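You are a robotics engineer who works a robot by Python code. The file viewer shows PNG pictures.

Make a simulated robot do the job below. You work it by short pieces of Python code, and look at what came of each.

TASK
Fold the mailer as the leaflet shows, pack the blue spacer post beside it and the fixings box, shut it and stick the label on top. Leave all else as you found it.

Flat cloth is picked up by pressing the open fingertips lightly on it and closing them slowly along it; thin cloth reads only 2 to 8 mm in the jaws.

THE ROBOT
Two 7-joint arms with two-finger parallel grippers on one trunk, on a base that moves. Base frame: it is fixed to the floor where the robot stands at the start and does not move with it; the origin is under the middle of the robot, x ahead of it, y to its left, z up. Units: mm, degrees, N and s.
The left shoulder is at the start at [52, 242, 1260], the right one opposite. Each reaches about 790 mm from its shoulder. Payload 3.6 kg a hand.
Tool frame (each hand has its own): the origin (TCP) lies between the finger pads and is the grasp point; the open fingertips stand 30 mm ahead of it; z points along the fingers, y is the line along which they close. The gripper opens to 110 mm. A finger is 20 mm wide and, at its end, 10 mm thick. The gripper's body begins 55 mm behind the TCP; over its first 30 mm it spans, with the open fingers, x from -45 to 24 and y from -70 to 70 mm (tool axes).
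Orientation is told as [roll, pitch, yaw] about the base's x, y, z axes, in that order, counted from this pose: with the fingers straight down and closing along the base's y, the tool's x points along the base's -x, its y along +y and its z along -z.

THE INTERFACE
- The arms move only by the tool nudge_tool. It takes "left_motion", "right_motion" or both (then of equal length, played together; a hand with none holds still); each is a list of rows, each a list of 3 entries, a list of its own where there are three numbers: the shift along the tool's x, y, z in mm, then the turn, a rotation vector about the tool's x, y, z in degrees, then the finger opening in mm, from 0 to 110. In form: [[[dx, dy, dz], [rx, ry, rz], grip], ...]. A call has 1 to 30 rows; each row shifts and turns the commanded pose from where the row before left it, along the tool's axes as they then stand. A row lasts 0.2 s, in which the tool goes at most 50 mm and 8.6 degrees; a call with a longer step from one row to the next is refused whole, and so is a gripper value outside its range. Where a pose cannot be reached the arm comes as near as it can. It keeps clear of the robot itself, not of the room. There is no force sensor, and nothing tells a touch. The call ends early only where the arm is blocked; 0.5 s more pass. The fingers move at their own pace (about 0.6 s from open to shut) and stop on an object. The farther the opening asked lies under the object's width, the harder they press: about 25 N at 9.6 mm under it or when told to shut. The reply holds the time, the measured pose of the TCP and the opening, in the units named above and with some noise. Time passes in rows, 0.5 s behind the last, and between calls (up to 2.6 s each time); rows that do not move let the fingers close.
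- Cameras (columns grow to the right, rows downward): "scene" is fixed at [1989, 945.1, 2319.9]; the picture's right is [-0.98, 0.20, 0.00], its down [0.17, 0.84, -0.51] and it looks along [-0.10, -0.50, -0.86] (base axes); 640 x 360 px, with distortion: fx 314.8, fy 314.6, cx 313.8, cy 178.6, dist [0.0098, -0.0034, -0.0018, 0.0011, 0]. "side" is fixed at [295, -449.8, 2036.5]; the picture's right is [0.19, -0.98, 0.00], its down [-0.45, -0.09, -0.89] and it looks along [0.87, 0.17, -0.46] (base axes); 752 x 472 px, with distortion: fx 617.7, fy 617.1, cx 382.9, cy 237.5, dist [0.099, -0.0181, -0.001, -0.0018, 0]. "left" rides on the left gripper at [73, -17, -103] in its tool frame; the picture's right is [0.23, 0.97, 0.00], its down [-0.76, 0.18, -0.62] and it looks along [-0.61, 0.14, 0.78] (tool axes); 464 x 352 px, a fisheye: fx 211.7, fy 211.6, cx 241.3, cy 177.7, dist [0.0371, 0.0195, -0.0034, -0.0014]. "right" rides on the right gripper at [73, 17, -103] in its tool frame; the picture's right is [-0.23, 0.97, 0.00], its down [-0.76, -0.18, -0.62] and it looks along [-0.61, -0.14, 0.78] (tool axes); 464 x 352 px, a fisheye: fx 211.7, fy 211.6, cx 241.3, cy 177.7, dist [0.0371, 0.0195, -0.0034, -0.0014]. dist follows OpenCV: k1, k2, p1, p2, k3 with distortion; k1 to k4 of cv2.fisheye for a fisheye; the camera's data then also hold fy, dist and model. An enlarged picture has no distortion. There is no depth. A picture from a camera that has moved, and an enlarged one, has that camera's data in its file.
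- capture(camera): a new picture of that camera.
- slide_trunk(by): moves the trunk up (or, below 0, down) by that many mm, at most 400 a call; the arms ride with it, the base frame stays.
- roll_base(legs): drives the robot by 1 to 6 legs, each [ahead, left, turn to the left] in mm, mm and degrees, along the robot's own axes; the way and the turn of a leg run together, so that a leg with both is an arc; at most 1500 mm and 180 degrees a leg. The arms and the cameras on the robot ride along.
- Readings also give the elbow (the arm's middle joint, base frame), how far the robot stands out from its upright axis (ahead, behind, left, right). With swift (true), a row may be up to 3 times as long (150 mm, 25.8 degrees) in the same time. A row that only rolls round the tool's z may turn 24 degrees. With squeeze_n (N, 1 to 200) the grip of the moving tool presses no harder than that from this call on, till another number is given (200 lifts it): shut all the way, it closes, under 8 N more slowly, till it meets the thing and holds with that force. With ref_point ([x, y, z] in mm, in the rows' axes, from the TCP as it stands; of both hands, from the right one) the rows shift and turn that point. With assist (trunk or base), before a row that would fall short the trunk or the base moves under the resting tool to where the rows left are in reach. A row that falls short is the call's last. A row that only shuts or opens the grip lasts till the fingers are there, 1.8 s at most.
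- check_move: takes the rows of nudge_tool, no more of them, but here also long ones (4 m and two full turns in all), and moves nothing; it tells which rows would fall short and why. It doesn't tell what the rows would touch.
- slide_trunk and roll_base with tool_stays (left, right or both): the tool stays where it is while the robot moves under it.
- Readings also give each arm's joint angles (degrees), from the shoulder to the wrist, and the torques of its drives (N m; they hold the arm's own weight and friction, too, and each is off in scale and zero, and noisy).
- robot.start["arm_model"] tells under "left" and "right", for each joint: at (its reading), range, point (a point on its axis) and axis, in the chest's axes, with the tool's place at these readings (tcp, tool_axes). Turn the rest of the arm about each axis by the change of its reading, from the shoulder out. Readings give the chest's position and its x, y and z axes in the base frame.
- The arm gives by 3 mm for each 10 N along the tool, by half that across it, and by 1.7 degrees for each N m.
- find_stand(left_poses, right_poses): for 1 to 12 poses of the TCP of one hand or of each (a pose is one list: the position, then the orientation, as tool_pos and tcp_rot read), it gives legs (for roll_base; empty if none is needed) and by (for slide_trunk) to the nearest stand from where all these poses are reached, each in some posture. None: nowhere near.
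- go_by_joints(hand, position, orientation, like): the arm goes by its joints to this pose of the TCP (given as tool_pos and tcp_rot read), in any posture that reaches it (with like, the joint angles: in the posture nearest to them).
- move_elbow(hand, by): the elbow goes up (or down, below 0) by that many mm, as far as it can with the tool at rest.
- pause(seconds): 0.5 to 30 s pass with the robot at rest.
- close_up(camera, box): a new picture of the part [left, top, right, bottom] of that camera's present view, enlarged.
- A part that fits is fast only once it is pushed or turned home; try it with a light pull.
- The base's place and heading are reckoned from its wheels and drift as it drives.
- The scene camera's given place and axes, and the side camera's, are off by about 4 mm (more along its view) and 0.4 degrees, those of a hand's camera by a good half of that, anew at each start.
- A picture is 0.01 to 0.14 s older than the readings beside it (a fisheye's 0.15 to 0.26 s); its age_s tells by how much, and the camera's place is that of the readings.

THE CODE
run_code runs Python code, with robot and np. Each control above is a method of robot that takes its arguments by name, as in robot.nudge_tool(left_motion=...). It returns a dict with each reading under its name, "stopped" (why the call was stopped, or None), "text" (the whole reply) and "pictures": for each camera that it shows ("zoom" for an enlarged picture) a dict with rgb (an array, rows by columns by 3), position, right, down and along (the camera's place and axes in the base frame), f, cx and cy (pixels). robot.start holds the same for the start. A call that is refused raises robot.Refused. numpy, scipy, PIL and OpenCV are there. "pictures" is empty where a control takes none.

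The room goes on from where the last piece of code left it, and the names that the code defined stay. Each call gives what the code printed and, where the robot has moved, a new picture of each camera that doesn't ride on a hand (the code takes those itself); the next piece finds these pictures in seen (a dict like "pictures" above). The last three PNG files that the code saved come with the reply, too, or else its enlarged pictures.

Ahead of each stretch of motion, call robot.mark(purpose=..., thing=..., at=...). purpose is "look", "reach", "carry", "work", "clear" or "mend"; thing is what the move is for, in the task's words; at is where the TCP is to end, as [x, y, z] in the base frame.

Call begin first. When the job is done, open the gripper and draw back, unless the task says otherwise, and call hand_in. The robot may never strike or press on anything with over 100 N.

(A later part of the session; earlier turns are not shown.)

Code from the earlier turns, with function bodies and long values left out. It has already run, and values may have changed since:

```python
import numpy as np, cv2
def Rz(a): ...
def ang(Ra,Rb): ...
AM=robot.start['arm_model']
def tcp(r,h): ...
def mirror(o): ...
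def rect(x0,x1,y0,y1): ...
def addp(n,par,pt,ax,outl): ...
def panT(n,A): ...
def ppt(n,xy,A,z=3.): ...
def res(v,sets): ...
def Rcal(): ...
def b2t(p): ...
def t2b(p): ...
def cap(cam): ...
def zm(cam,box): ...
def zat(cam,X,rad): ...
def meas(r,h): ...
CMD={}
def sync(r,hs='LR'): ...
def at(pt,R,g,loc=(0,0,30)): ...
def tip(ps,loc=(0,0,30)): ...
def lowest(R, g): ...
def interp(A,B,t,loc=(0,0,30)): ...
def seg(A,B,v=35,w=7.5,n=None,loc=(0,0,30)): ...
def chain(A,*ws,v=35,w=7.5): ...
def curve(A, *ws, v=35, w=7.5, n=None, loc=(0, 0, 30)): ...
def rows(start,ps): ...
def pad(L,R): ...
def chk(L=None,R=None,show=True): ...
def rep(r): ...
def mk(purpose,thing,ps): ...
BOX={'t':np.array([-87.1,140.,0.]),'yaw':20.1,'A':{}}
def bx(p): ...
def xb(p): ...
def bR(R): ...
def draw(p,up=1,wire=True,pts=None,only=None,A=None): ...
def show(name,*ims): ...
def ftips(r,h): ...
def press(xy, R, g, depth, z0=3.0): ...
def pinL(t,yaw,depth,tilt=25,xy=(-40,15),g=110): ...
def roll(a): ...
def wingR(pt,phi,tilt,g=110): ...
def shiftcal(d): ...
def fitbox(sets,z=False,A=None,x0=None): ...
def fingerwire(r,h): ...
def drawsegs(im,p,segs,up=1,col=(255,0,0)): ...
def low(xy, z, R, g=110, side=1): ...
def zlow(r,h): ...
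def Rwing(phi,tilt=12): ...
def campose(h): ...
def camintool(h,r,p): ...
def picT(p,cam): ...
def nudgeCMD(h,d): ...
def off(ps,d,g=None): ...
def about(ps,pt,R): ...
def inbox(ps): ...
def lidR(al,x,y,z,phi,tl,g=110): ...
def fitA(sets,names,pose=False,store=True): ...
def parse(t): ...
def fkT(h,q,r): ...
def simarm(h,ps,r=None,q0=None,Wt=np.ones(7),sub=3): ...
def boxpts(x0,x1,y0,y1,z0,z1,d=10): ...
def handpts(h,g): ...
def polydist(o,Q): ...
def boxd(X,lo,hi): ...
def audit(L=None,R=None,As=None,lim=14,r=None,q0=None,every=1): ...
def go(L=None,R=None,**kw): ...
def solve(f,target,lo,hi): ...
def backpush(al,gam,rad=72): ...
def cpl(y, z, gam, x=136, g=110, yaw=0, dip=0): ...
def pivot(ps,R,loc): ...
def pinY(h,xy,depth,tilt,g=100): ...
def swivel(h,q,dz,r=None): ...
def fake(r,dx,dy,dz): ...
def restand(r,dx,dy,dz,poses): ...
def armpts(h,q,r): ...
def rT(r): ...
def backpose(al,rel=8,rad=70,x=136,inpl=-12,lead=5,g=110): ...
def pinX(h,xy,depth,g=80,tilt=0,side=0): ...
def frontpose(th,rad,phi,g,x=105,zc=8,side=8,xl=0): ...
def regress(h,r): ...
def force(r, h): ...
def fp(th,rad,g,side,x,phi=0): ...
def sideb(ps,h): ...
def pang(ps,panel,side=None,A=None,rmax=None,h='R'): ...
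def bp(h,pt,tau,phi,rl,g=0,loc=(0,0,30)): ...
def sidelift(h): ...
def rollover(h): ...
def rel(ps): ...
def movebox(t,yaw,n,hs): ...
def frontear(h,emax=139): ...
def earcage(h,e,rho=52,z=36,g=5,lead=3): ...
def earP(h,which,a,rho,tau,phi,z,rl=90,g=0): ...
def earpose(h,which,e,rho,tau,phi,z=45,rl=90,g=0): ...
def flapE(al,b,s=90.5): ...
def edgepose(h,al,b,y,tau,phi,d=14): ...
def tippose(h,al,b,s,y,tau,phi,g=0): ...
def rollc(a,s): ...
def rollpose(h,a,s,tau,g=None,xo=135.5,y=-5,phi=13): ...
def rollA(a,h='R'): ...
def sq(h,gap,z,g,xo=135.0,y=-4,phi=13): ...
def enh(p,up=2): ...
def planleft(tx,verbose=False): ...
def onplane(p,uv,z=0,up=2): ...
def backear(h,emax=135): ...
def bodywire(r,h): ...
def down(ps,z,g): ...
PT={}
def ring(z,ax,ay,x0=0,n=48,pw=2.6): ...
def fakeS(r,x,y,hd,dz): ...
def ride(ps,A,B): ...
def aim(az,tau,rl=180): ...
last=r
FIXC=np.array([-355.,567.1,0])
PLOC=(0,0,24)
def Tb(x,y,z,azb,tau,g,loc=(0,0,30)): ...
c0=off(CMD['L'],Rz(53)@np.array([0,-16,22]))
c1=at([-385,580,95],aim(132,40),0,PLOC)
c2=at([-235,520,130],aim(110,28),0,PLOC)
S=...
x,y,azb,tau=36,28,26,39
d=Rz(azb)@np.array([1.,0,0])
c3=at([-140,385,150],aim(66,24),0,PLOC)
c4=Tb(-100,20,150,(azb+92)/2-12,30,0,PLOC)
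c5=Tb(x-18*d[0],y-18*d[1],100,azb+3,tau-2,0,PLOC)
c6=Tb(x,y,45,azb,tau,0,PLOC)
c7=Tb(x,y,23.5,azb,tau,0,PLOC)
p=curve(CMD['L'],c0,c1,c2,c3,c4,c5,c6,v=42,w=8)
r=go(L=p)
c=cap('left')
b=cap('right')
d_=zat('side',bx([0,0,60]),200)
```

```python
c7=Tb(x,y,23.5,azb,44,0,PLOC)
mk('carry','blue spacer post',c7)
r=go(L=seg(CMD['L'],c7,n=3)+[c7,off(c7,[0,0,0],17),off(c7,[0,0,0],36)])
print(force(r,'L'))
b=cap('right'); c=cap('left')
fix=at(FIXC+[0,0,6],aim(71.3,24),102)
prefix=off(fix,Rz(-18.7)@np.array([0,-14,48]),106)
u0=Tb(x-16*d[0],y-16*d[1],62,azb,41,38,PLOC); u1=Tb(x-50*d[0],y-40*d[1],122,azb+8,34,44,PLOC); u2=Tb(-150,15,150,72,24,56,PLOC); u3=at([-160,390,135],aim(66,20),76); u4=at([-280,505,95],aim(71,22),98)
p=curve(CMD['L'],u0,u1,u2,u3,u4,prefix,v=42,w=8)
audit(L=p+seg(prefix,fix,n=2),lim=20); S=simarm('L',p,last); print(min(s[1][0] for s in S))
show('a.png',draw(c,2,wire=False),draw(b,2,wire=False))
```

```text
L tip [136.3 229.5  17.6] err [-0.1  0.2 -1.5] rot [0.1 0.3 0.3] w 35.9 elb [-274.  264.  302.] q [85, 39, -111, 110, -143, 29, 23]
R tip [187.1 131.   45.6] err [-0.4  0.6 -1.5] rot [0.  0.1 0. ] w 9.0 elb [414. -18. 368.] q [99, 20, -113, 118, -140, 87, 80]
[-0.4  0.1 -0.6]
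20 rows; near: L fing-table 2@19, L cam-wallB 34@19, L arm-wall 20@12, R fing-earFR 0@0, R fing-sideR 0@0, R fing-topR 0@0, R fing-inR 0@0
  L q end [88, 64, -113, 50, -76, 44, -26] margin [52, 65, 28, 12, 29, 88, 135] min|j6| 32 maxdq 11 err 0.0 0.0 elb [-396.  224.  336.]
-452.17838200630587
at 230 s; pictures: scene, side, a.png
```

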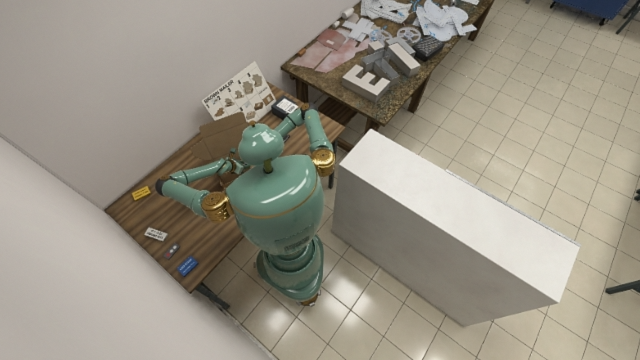

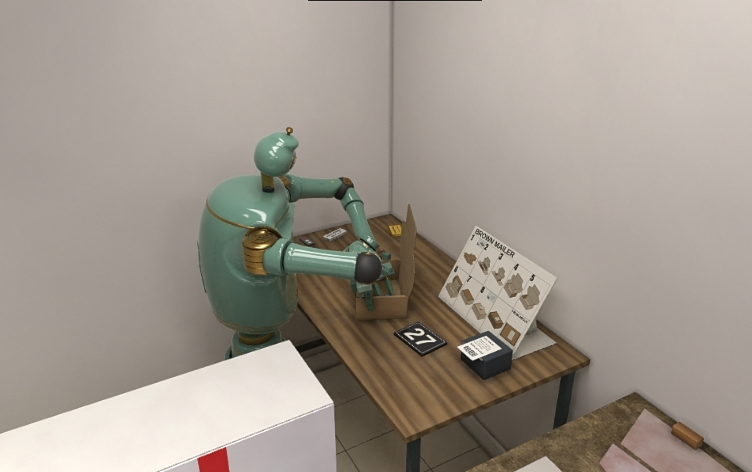

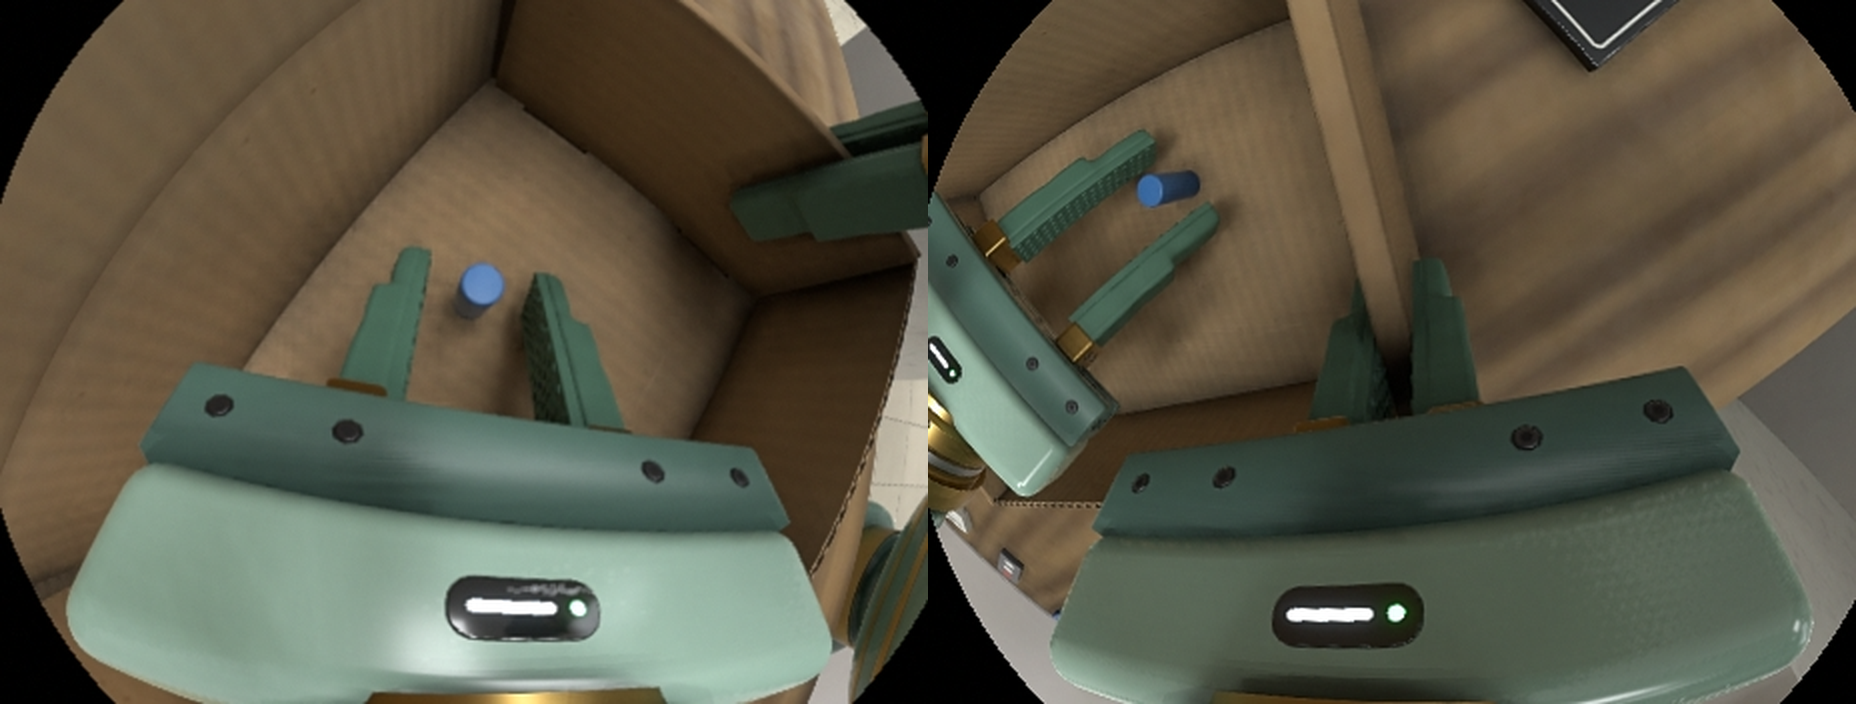

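```python
fix=at(FIXC+[0,0,5.5],aim(71.3,20),102)
prefix=off(fix,Rz(-18.7)@np.array([4,-10,46]),106)
u2=Tb(-150,15,150,72,22,56,PLOC); u3=at([-145,395,135],aim(68,14),76); u4=at([-245,520,98],aim(73,14),98)
p=curve(CMD['L'],u0,u1,u2,u3,u4,prefix,v=42,w=8)
audit(L=p+seg(prefix,fix,n=2),lim=20); S=simarm('L',p,last); print(min(s[1][0] for s in S))
mk('reach','fixings box',fix)
r=go(L=p)
off_=FIXC-np.array([-366.5,562.3,0]); pts=[PT[k]*[1,1,0]+off_+[0,0,13] for k in('FL','BL','BR','FR')]
c=cap('left'); e=zat('left',FIXC+[0,0,10],100); s_=zat('scene',[-370,560,20],140)
show('a.png',draw(c,2,wire=False,pts=pts),draw(e,2,wire=False,pts=pts)); show('b.png',draw(s_,1.5,wire=False,pts=[PT[k] for k in('FL','BL','BR','FR')]))
```

```text
20 rows; near: L fing-table 2@19, L cam-wallB 24@19, R fing-earFR 0@0, R fing-sideR 0@0, R fing-topR 0@0, R fing-inR 0@0
  L q end [86, 61, -109, 44, -79, 52, -29] margin [52, 65, 28, 13, 29, 84, 136] min|j6| 32 maxdq 10 err 0.0 0.0 elb [-382.  231.  330.]
-416.9878774958419
L tip [-357.8  558.4   51.3] err [-3.2  2.2 -0.2] rot [-0.3  0.2  0.4] w 106.1 elb [-410.  217.  358.] q [92, 67, -106, 55, -91, 58, -23]
R tip [186.9 131.1  45.7] err [-0.6  0.7 -1.4] rot [0.  0.1 0. ] w 9.0 elb [414. -15. 368.] q [99, 20, -113, 118, -141, 86, 79]
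at 234 s; pictures: scene, side, a.png, b.png
```

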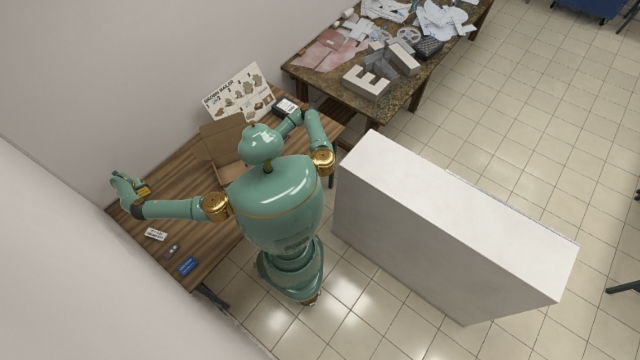

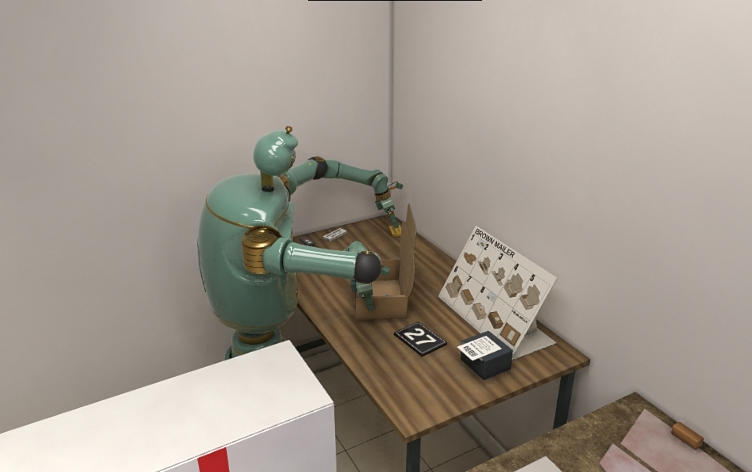

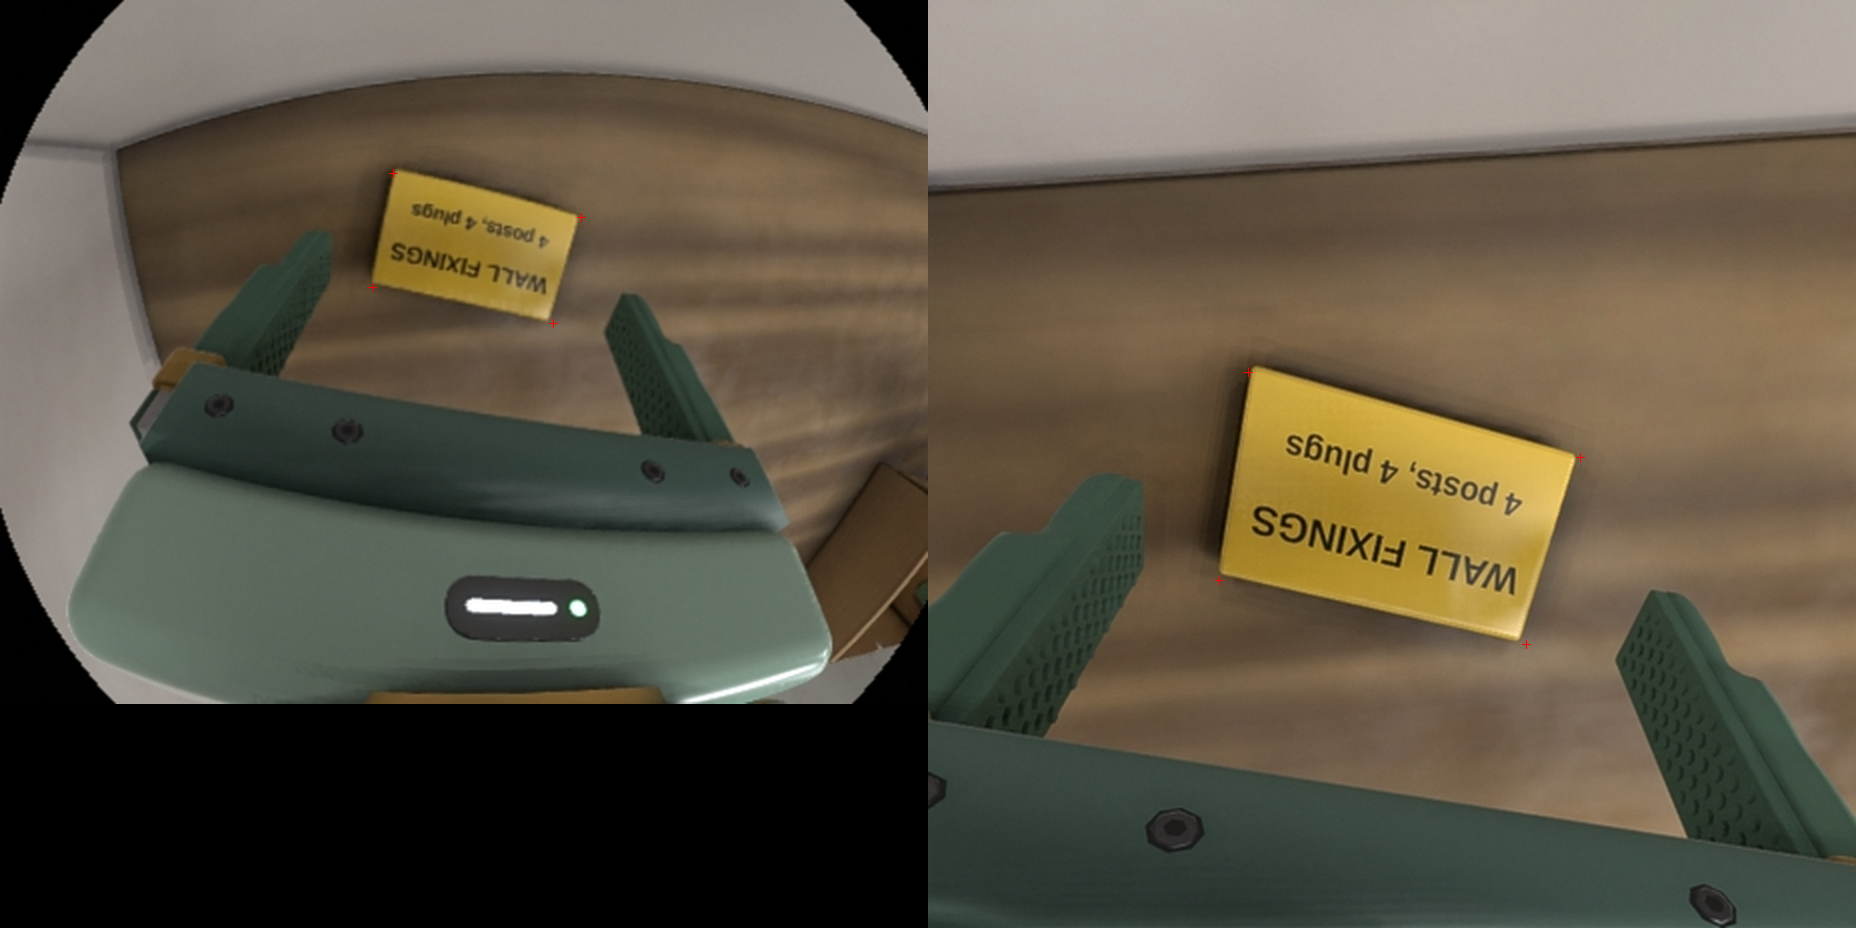

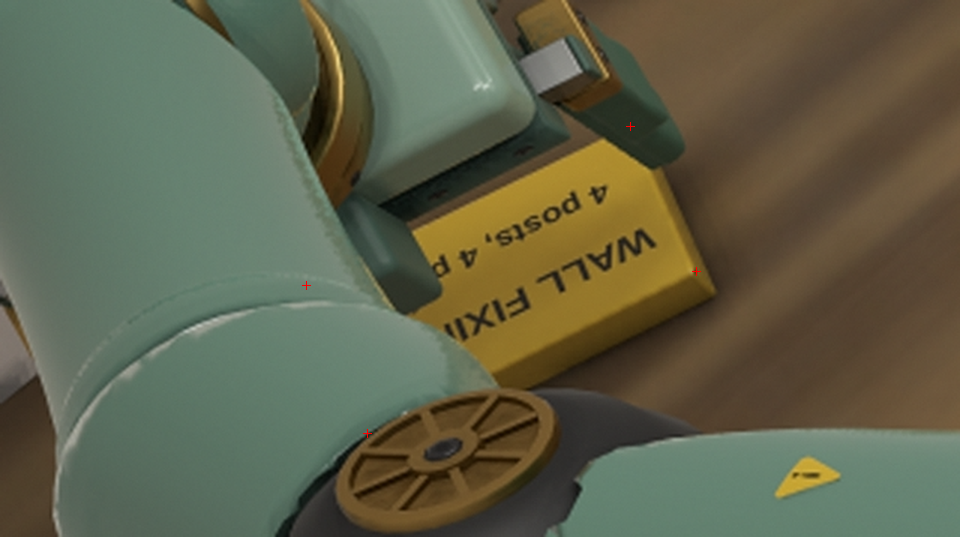

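```python
fix=at(FIXC+[1,1.5,5.5],aim(71.3,20),100)
p=curve(CMD['L'],off(fix,[1,-2,18],104),fix,v=18)+[fix,off(fix,[0,0,0],76)]
r=go(L=p); print(force(r,'L'))
c=cap('left'); show('a.png',draw(c,2,wire=False))
fx,fy=-46,42
f0=off(CMD['L'],[2,-4,25]); f1=at([-245,520,100],aim(73,16),76); f2=at([-150,385,140],aim(66,16),76); f3=Tb(-130,20,140,88,17,76); f4=Tb(fx-8,fy-8,105,88,19,76); f5=Tb(fx,fy,35,88,20,76); f6=Tb(fx,fy,9,88,20,76)
p=curve(CMD['L'],f0,f1,f2,f3,f4,f5,v=42,w=8)
audit(L=p+seg(f5,f6,n=2)+[off(f6,[0,0,0],94)],lim=20); S=simarm('L',p,last); print(min(s[1][0] for s in S))
```

```text
L tip [-354.4  569.     5.2] err [-0.3  0.4 -0.3] rot [0.  0.4 0. ] w 84.2 elb [-382.  232.  329.] q [86, 61, -109, 44, -80, 52, -29]
R tip [186.9 131.   45.6] err [-0.6  0.6 -1.5] rot [0.  0.1 0. ] w 9.0 elb [415. -18. 366.] q [99, 20, -113, 118, -140, 87, 80]
[-0.9 -2.   0. ]
19 rows; near: L fing-table 6@17, L fing-base 3@17, L fing-earBL 15@18, L fing-sideL 18@18, L fing-topL 12@18, L fing-inL 10@18, L body-earBL 18@17, L body-sideL 13@17, L body-topL 6@17, L body-inL 6@17, L cam-wallB 29@0, L cam-lid 0@17, L cam-tuck 14@13, R fing-earFR 0@0, R fing-sideR 0@0, R fing-topR 0@0, R fing-inR 0@0, LR body-body 34@15
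  L q end [96, 30, -117, 110, -147, 75, 71] margin [50, 53, 28, 18, 17, 81, 101] min|j6| 55 maxdq 10 err 0.0 0.0 elb [-221.  277.  346.]
-431.5119966213542
at 235 s; pictures: scene, side, a.png
```

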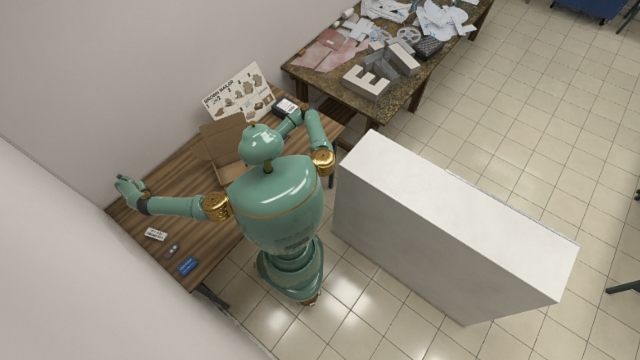

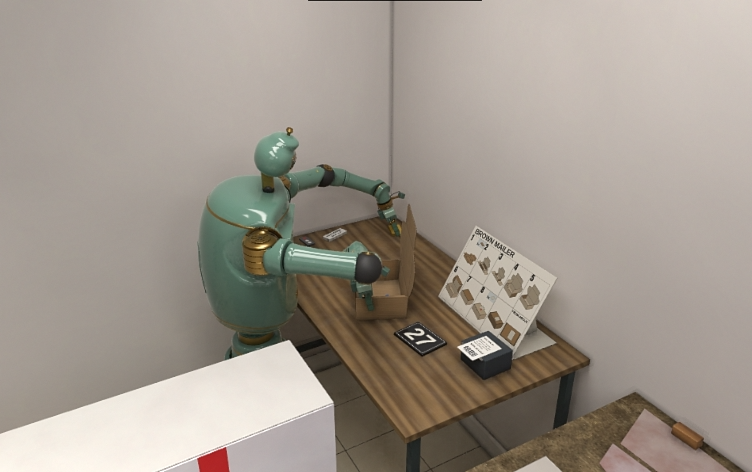

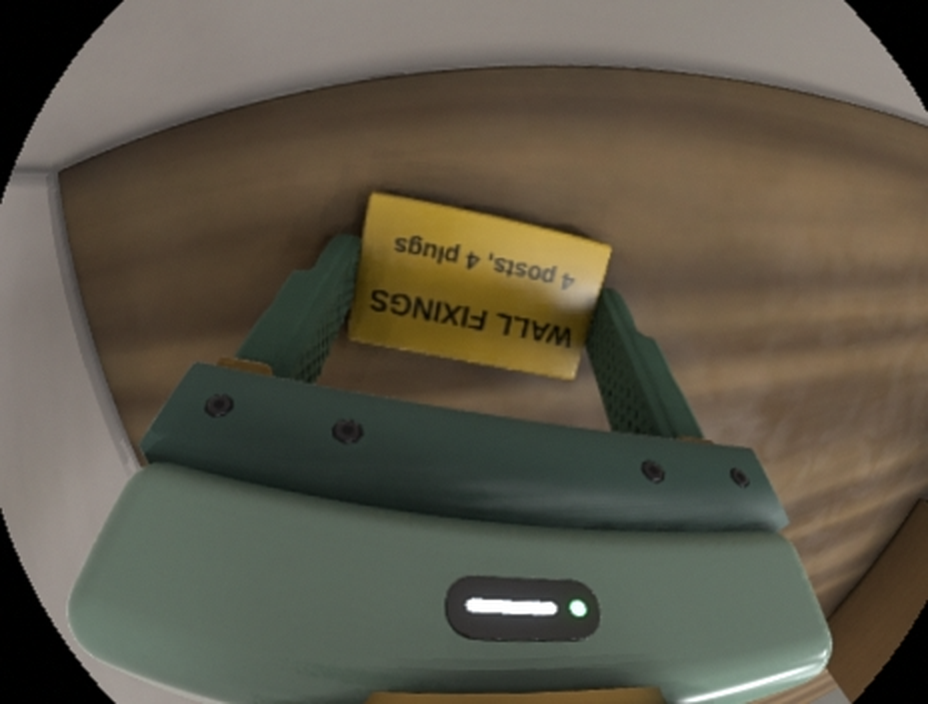

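```python
fx,fy=-45,20
f3=Tb(-135,5,140,88,18,76); f4=Tb(fx-8,fy-8,108,89,20,76); f5=Tb(fx,fy,35,90,20,76); f6=Tb(fx,fy,9,90,20,76)
f2=at([-165,375,140],aim(66,17),76)
p=curve(CMD['L'],f0,f1,f2,f3,f4,f5,v=42,w=8)
audit(L=p+seg(f5,f6,n=2)+[off(f6,[0,0,0],93)],lim=20); S=simarm('L',p,last); print(min(s[1][0] for s in S))
mk('carry','fixings box',f6)
r=go(L=p)
c=cap('left'); b=cap('right'); show('a.png',draw(c,2,only=['base','inL']),draw(b,2,wire=False))
```

```text
19 rows; near: L fing-table 6@17, L fing-base 3@17, L fing-earBL 18@18, L fing-topL 14@18, L fing-inL 13@18, L body-earFL 19@18, L body-sideL 15@18, L body-topL 9@18, L body-inL 8@18, L cam-wallB 29@0, L arm-wall 26@7, R fing-earFR 0@0, R fing-sideR 0@0, R fing-topR 0@0, R fing-inR 0@0, LR body-body 30@15
  L q end [95, 30, -117, 114, -151, 79, 76] margin [50, 53, 28, 14, 13, 78, 96] min|j6| 55 maxdq 11 err 0.0 0.0 elb [-222.  277.  344.]
-446.33492905492625
L tip [ 58.4 258.8  31.5] err [ 2.1  0.5 -3.5] rot [0.  0.1 0.1] w 84.2 elb [-223.  280.  363.] q [98, 31, -116, 117, -149, 81, 75]
R tip [187.3 130.6  46.9] err [-0.2  0.3 -0.2] rot [0.  0.1 0. ] w 9.0 elb [414. -17. 367.] q [99, 20, -113, 118, -140, 87, 79]
at 239 s; pictures: scene, side, a.png
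```

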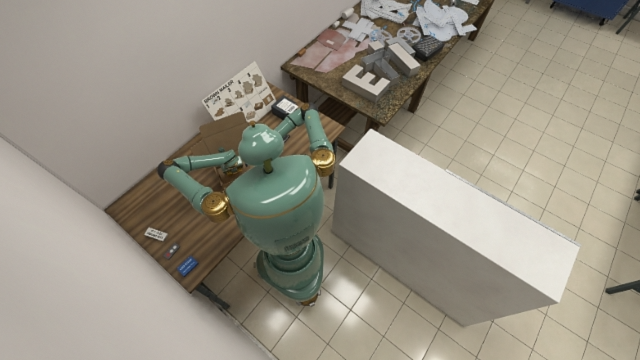

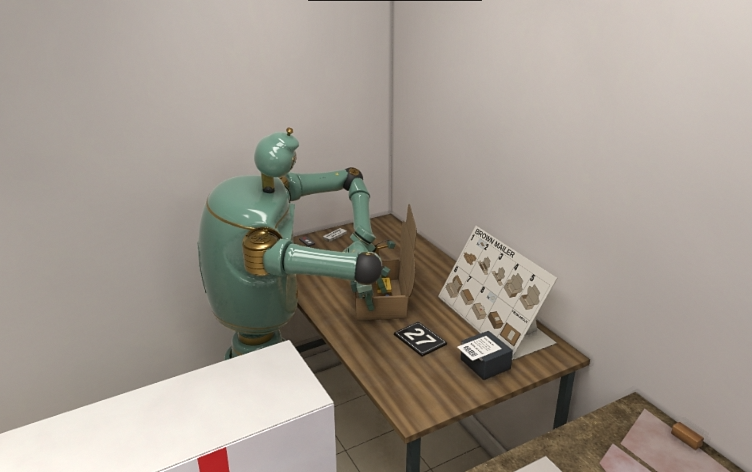

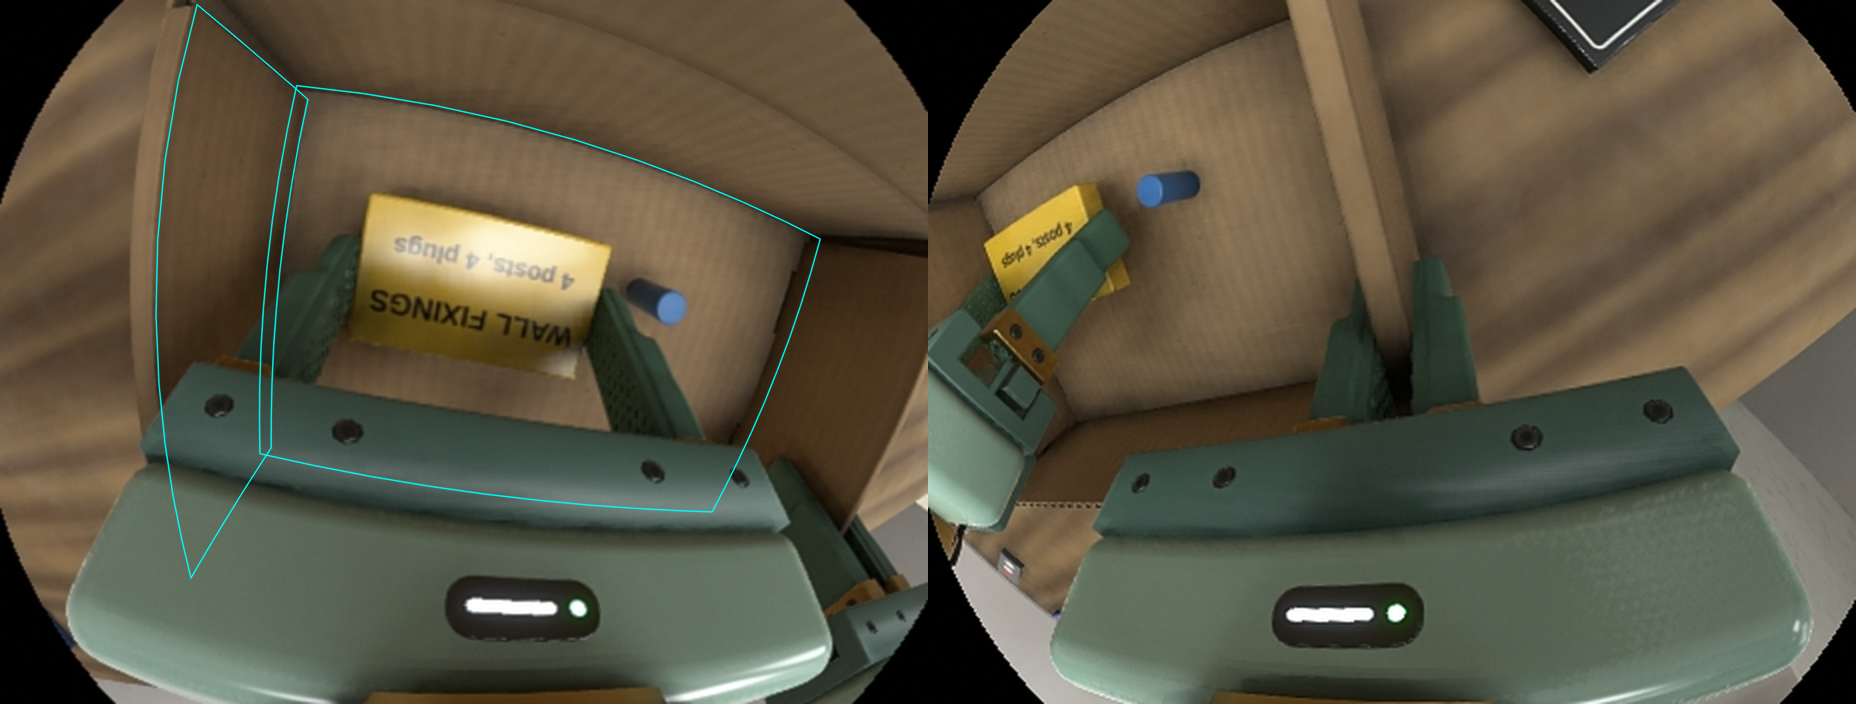

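```python
f6=Tb(fx-1,fy,10.5,90,20,76)
mk('carry','fixings box',f6)
r=go(L=seg(CMD['L'],f6,n=3)+[f6,off(f6,[0,0,0],94)]); print(force(r,'L'))
BOX['A'].update(back=86,lid=-1,tuck=0,wingL=0,wingR=0)
d_=zat('side',bx([0,90,200]),260); b=cap('right'); c=cap('left'); s_=zat('scene',bx([-60,100,200]),240)
show('a.png',draw(d_,2,only=['back','lid','tuck','wingL','wingR','sideR'])); show('b.png',draw(c,2,only=['base','inL']),draw(b,2,wire=False)); show('c.png',draw(s_,2,only=['back','lid','tuck','wingL','wingR','sideL']))
```

```text
L tip [ 57.1 259.6   8.1] err [ 1.7  0.8 -2.4] rot [0.  0.1 0.1] w 94.1 elb [-220.  278.  343.] q [95, 30, -117, 115, -151, 79, 76]
R tip [187.3 130.5  46.8] err [-0.2  0.1 -0.3] rot [0.  0.1 0. ] w 9.0 elb [414. -17. 367.] q [99, 20, -113, 118, -140, 87, 79]
[-1.8 -0.2 -0.1]
at 241 s; pictures: scene, side, a.png, b.png, c.png
```

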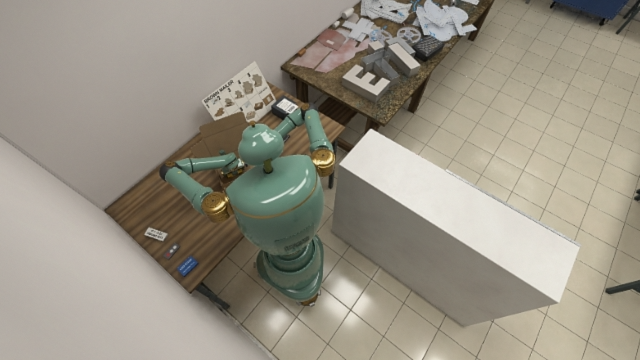

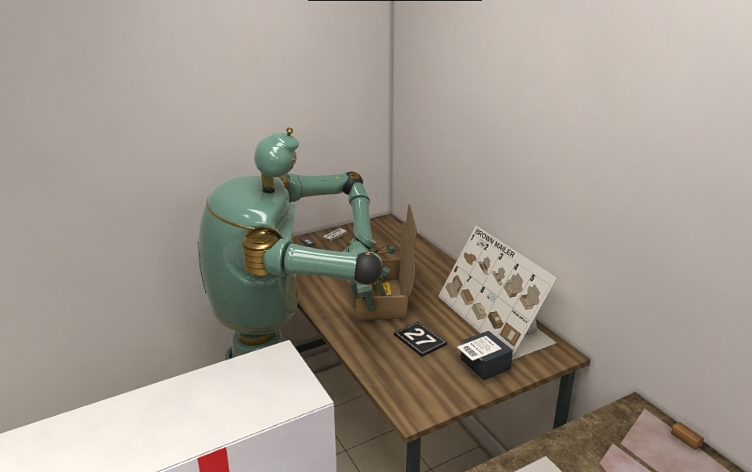

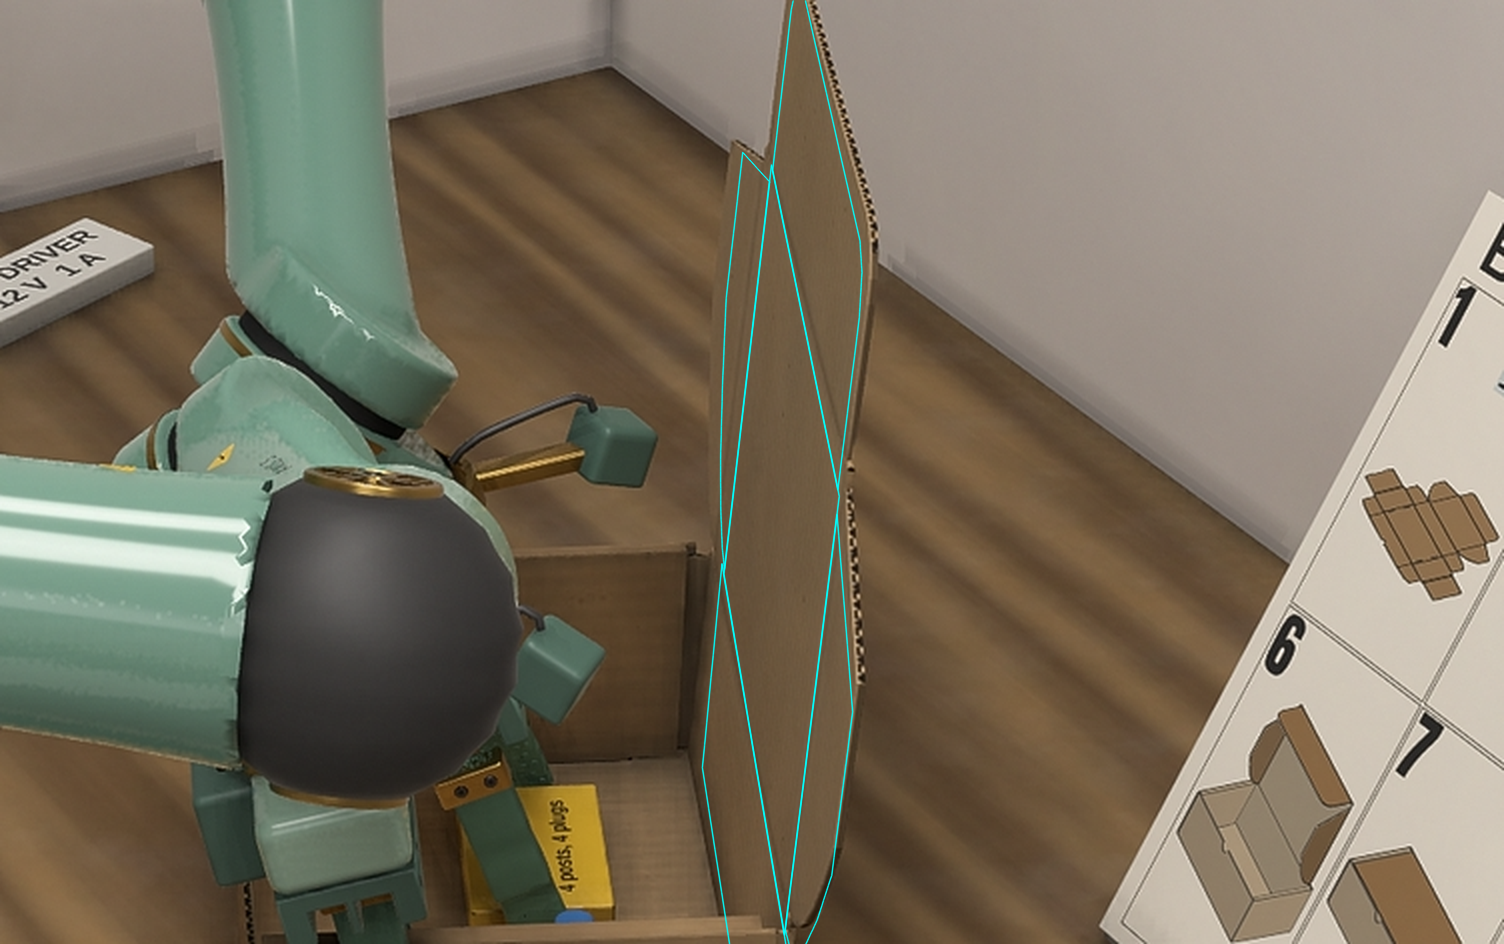

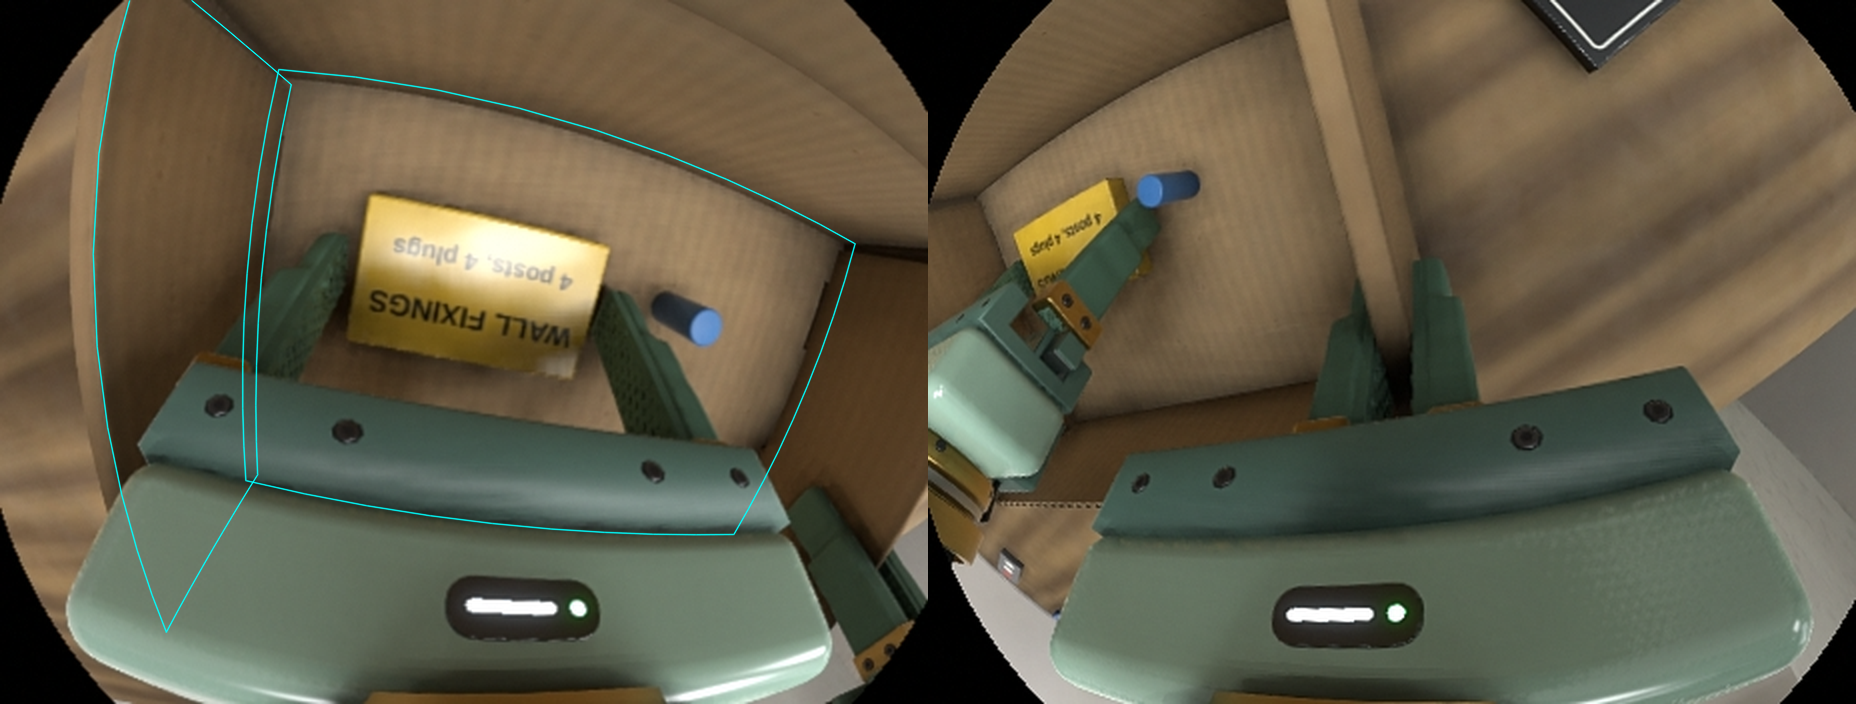

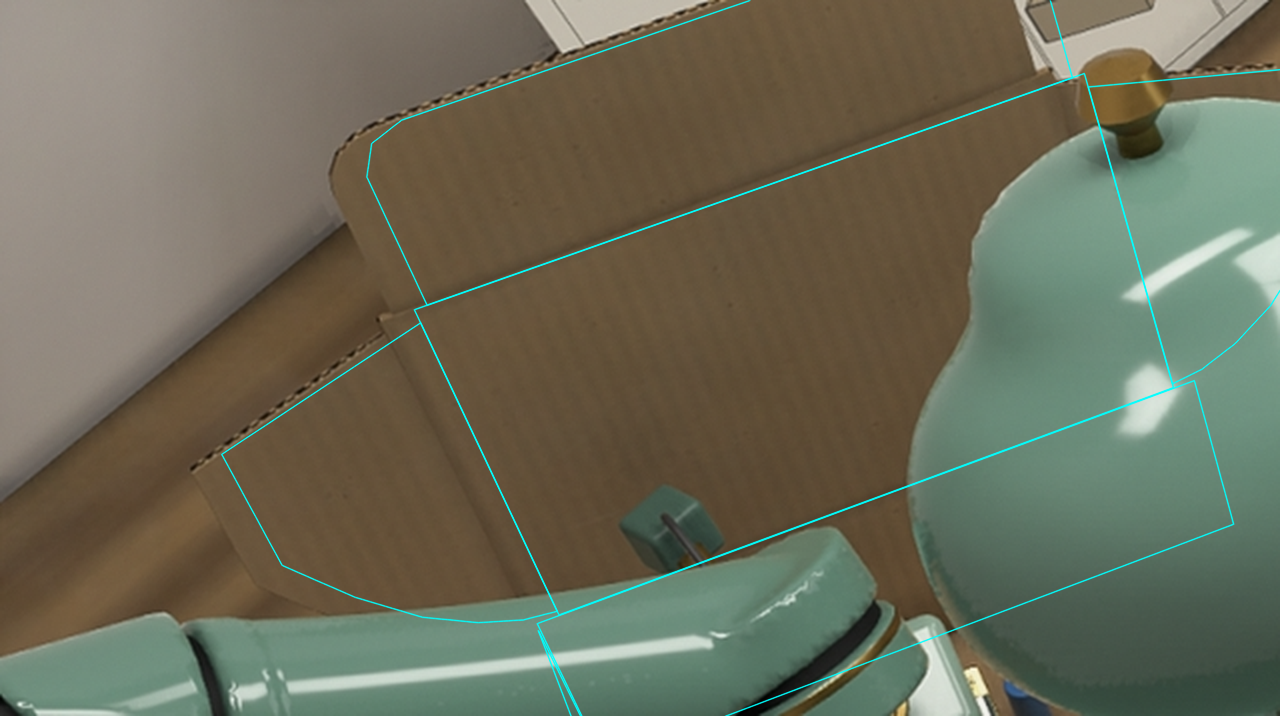

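```python
import glob
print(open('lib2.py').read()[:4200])
import inspect
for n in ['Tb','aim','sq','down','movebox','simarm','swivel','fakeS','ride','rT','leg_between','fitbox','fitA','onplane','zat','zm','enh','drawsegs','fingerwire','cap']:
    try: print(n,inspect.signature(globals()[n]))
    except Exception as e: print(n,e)
print(BOX); rep(last); print(sorted(glob.glob('*.png'))[:400])
```

```text
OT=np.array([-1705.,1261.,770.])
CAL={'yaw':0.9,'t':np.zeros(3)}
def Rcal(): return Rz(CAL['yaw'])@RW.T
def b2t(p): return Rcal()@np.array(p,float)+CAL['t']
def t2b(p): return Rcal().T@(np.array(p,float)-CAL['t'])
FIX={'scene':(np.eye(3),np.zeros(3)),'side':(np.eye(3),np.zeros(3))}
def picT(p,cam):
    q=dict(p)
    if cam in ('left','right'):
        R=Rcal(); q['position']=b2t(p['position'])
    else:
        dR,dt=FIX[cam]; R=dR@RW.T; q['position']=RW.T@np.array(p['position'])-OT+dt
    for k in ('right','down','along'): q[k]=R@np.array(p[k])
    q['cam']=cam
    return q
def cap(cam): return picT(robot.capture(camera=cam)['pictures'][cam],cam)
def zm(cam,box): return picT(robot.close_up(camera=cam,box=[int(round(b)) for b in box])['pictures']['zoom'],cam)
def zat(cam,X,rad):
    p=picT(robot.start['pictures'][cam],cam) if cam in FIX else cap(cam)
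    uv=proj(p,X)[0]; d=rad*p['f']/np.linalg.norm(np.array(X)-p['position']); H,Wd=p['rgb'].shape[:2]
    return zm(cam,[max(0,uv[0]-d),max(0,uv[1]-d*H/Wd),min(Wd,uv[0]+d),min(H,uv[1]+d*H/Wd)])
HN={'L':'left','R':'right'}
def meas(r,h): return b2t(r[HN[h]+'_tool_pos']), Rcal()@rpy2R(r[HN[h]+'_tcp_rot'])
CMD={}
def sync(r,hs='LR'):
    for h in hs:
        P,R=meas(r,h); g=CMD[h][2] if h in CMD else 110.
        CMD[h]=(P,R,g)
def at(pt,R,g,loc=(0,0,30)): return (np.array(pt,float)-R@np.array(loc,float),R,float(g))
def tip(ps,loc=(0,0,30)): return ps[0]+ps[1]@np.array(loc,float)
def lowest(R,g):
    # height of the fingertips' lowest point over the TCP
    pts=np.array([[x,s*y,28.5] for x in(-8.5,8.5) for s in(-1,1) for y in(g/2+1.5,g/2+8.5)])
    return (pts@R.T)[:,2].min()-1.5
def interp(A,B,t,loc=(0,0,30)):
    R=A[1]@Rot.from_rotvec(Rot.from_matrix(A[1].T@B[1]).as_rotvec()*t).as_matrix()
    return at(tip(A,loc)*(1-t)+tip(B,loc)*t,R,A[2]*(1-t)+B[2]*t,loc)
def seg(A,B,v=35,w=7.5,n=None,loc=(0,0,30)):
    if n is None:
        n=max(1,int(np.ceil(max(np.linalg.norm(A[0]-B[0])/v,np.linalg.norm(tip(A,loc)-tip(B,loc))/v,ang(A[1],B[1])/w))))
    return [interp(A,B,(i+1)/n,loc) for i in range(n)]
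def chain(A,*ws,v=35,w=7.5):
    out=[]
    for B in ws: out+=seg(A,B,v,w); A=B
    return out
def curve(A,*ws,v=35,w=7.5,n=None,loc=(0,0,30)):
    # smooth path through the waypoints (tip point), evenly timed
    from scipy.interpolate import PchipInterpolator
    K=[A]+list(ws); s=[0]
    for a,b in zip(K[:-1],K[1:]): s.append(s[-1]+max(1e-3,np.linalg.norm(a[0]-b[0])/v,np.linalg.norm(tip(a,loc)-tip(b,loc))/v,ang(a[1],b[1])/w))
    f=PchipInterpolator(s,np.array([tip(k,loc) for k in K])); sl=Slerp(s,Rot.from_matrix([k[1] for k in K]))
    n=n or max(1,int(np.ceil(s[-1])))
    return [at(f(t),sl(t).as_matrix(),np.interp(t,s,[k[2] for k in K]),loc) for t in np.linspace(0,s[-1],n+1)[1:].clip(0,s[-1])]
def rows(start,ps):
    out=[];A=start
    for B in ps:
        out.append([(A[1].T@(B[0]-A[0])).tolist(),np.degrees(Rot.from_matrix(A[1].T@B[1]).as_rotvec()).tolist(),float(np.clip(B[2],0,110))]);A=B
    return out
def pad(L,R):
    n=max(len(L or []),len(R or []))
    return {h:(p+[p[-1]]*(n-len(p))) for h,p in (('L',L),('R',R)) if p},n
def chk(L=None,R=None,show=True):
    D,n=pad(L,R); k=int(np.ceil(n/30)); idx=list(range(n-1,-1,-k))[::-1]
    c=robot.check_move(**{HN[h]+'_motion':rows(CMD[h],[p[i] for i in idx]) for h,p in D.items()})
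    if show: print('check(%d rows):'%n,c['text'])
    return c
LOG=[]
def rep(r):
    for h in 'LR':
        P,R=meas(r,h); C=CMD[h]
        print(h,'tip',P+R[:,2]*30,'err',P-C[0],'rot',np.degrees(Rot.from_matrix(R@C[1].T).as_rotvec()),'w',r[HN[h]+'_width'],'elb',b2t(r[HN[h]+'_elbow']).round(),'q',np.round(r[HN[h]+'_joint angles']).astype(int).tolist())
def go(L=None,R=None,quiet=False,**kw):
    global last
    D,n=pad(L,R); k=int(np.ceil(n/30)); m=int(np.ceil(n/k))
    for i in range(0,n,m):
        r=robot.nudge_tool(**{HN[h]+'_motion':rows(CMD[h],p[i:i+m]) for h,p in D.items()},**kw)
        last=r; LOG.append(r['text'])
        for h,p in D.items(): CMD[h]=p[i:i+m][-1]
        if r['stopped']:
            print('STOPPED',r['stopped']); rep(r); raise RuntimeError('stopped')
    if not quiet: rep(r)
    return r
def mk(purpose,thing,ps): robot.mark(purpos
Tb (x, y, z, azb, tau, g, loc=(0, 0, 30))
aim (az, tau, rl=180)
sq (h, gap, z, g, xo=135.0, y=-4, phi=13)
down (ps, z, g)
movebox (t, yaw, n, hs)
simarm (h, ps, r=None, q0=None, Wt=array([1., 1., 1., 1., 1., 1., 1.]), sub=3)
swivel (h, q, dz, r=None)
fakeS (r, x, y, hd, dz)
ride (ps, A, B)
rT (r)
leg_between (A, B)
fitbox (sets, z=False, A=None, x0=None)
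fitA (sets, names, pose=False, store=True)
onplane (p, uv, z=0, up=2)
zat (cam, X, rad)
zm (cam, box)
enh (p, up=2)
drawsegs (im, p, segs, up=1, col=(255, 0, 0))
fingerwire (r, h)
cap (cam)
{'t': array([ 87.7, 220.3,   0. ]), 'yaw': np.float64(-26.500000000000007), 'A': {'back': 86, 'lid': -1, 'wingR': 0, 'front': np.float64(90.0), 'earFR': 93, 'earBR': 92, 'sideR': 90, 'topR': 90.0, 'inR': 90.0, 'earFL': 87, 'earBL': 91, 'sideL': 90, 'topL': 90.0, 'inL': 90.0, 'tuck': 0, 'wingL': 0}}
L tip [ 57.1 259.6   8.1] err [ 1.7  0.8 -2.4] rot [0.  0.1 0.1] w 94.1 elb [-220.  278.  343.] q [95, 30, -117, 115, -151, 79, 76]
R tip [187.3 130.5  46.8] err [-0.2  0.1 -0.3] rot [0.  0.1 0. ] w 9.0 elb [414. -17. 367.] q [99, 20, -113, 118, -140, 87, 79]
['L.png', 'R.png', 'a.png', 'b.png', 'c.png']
at 241 s; pictures: none, as the robot has not moved
```

```python
ps_=cap('scene'); pd=cap('side'); pl=cap('left'); pr=cap('right')
show('a.png',draw(ps_,2,wire=False))
show('b.png',draw(pd,1.6,wire=False))
show('c.png',draw(pl,1.6,wire=False),draw(pr,1.6,wire=False))
print(last['text'])
print(AM['left']['range'],AM['right']['range'])
```

```text
time_s: 240.8
left_tool_pos: [2234.9, -109.2, 816.2]
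left_tcp_rot: [-0.1, 20.0, 103.2]
left_width: 94.1
left_joint angles: [95.3, 30.2, -117.1, 114.6, -151.3, 78.9, 75.7]
left_joint torques: [13.29, 0.89, 5.71, 1.42, -0.33, -0.07, 0.0]
left_elbow: [2462.8, 43.3, 1122.9]
right_tool_pos: [2053.3, -96.2, 855.9]
right_tcp_rot: [0.3, 12.9, 103.2]
right_width: 9.0
right_joint angles: [99.4, 20.1, -113.0, 118.3, -140.4, 86.7, 79.4]
right_joint torques: [13.72, 0.51, 7.01, 0.79, -0.3, -0.07, -0.02]
right_elbow: [1786.4, -133.9, 1146.9]
left joints allow a turn about the tool's z of: [280.0, -110.0]
trunk travel left (down, up): [-276.0, 487.0]
robot x, y, heading: [2013.8, 311.1, -76.9]
stands out: [515.0, 303.0, 447.0, 389.0]
chest position: [2028.4, 251.7, 1161.3]
chest axes: [[0.2252, -0.9591, -0.1712], [0.9735, 0.2286, 0.0], [0.0392, -0.1666, 0.9852]]
[[-66.0, 170.0], [-23.0, 147.0], [-147.0, 147.0], [2.0, 144.0], [-164.0, 164.0], [-164.0, 164.0], [-172.0, 172.0]] [[-66.0, 170.0], [-23.0, 147.0], [-147.0, 147.0], [2.0, 144.0], [-164.0, 164.0], [-164.0, 164.0], [-172.0, 172.0]]
at 241 s; pictures: a.png, b.png, c.png
```

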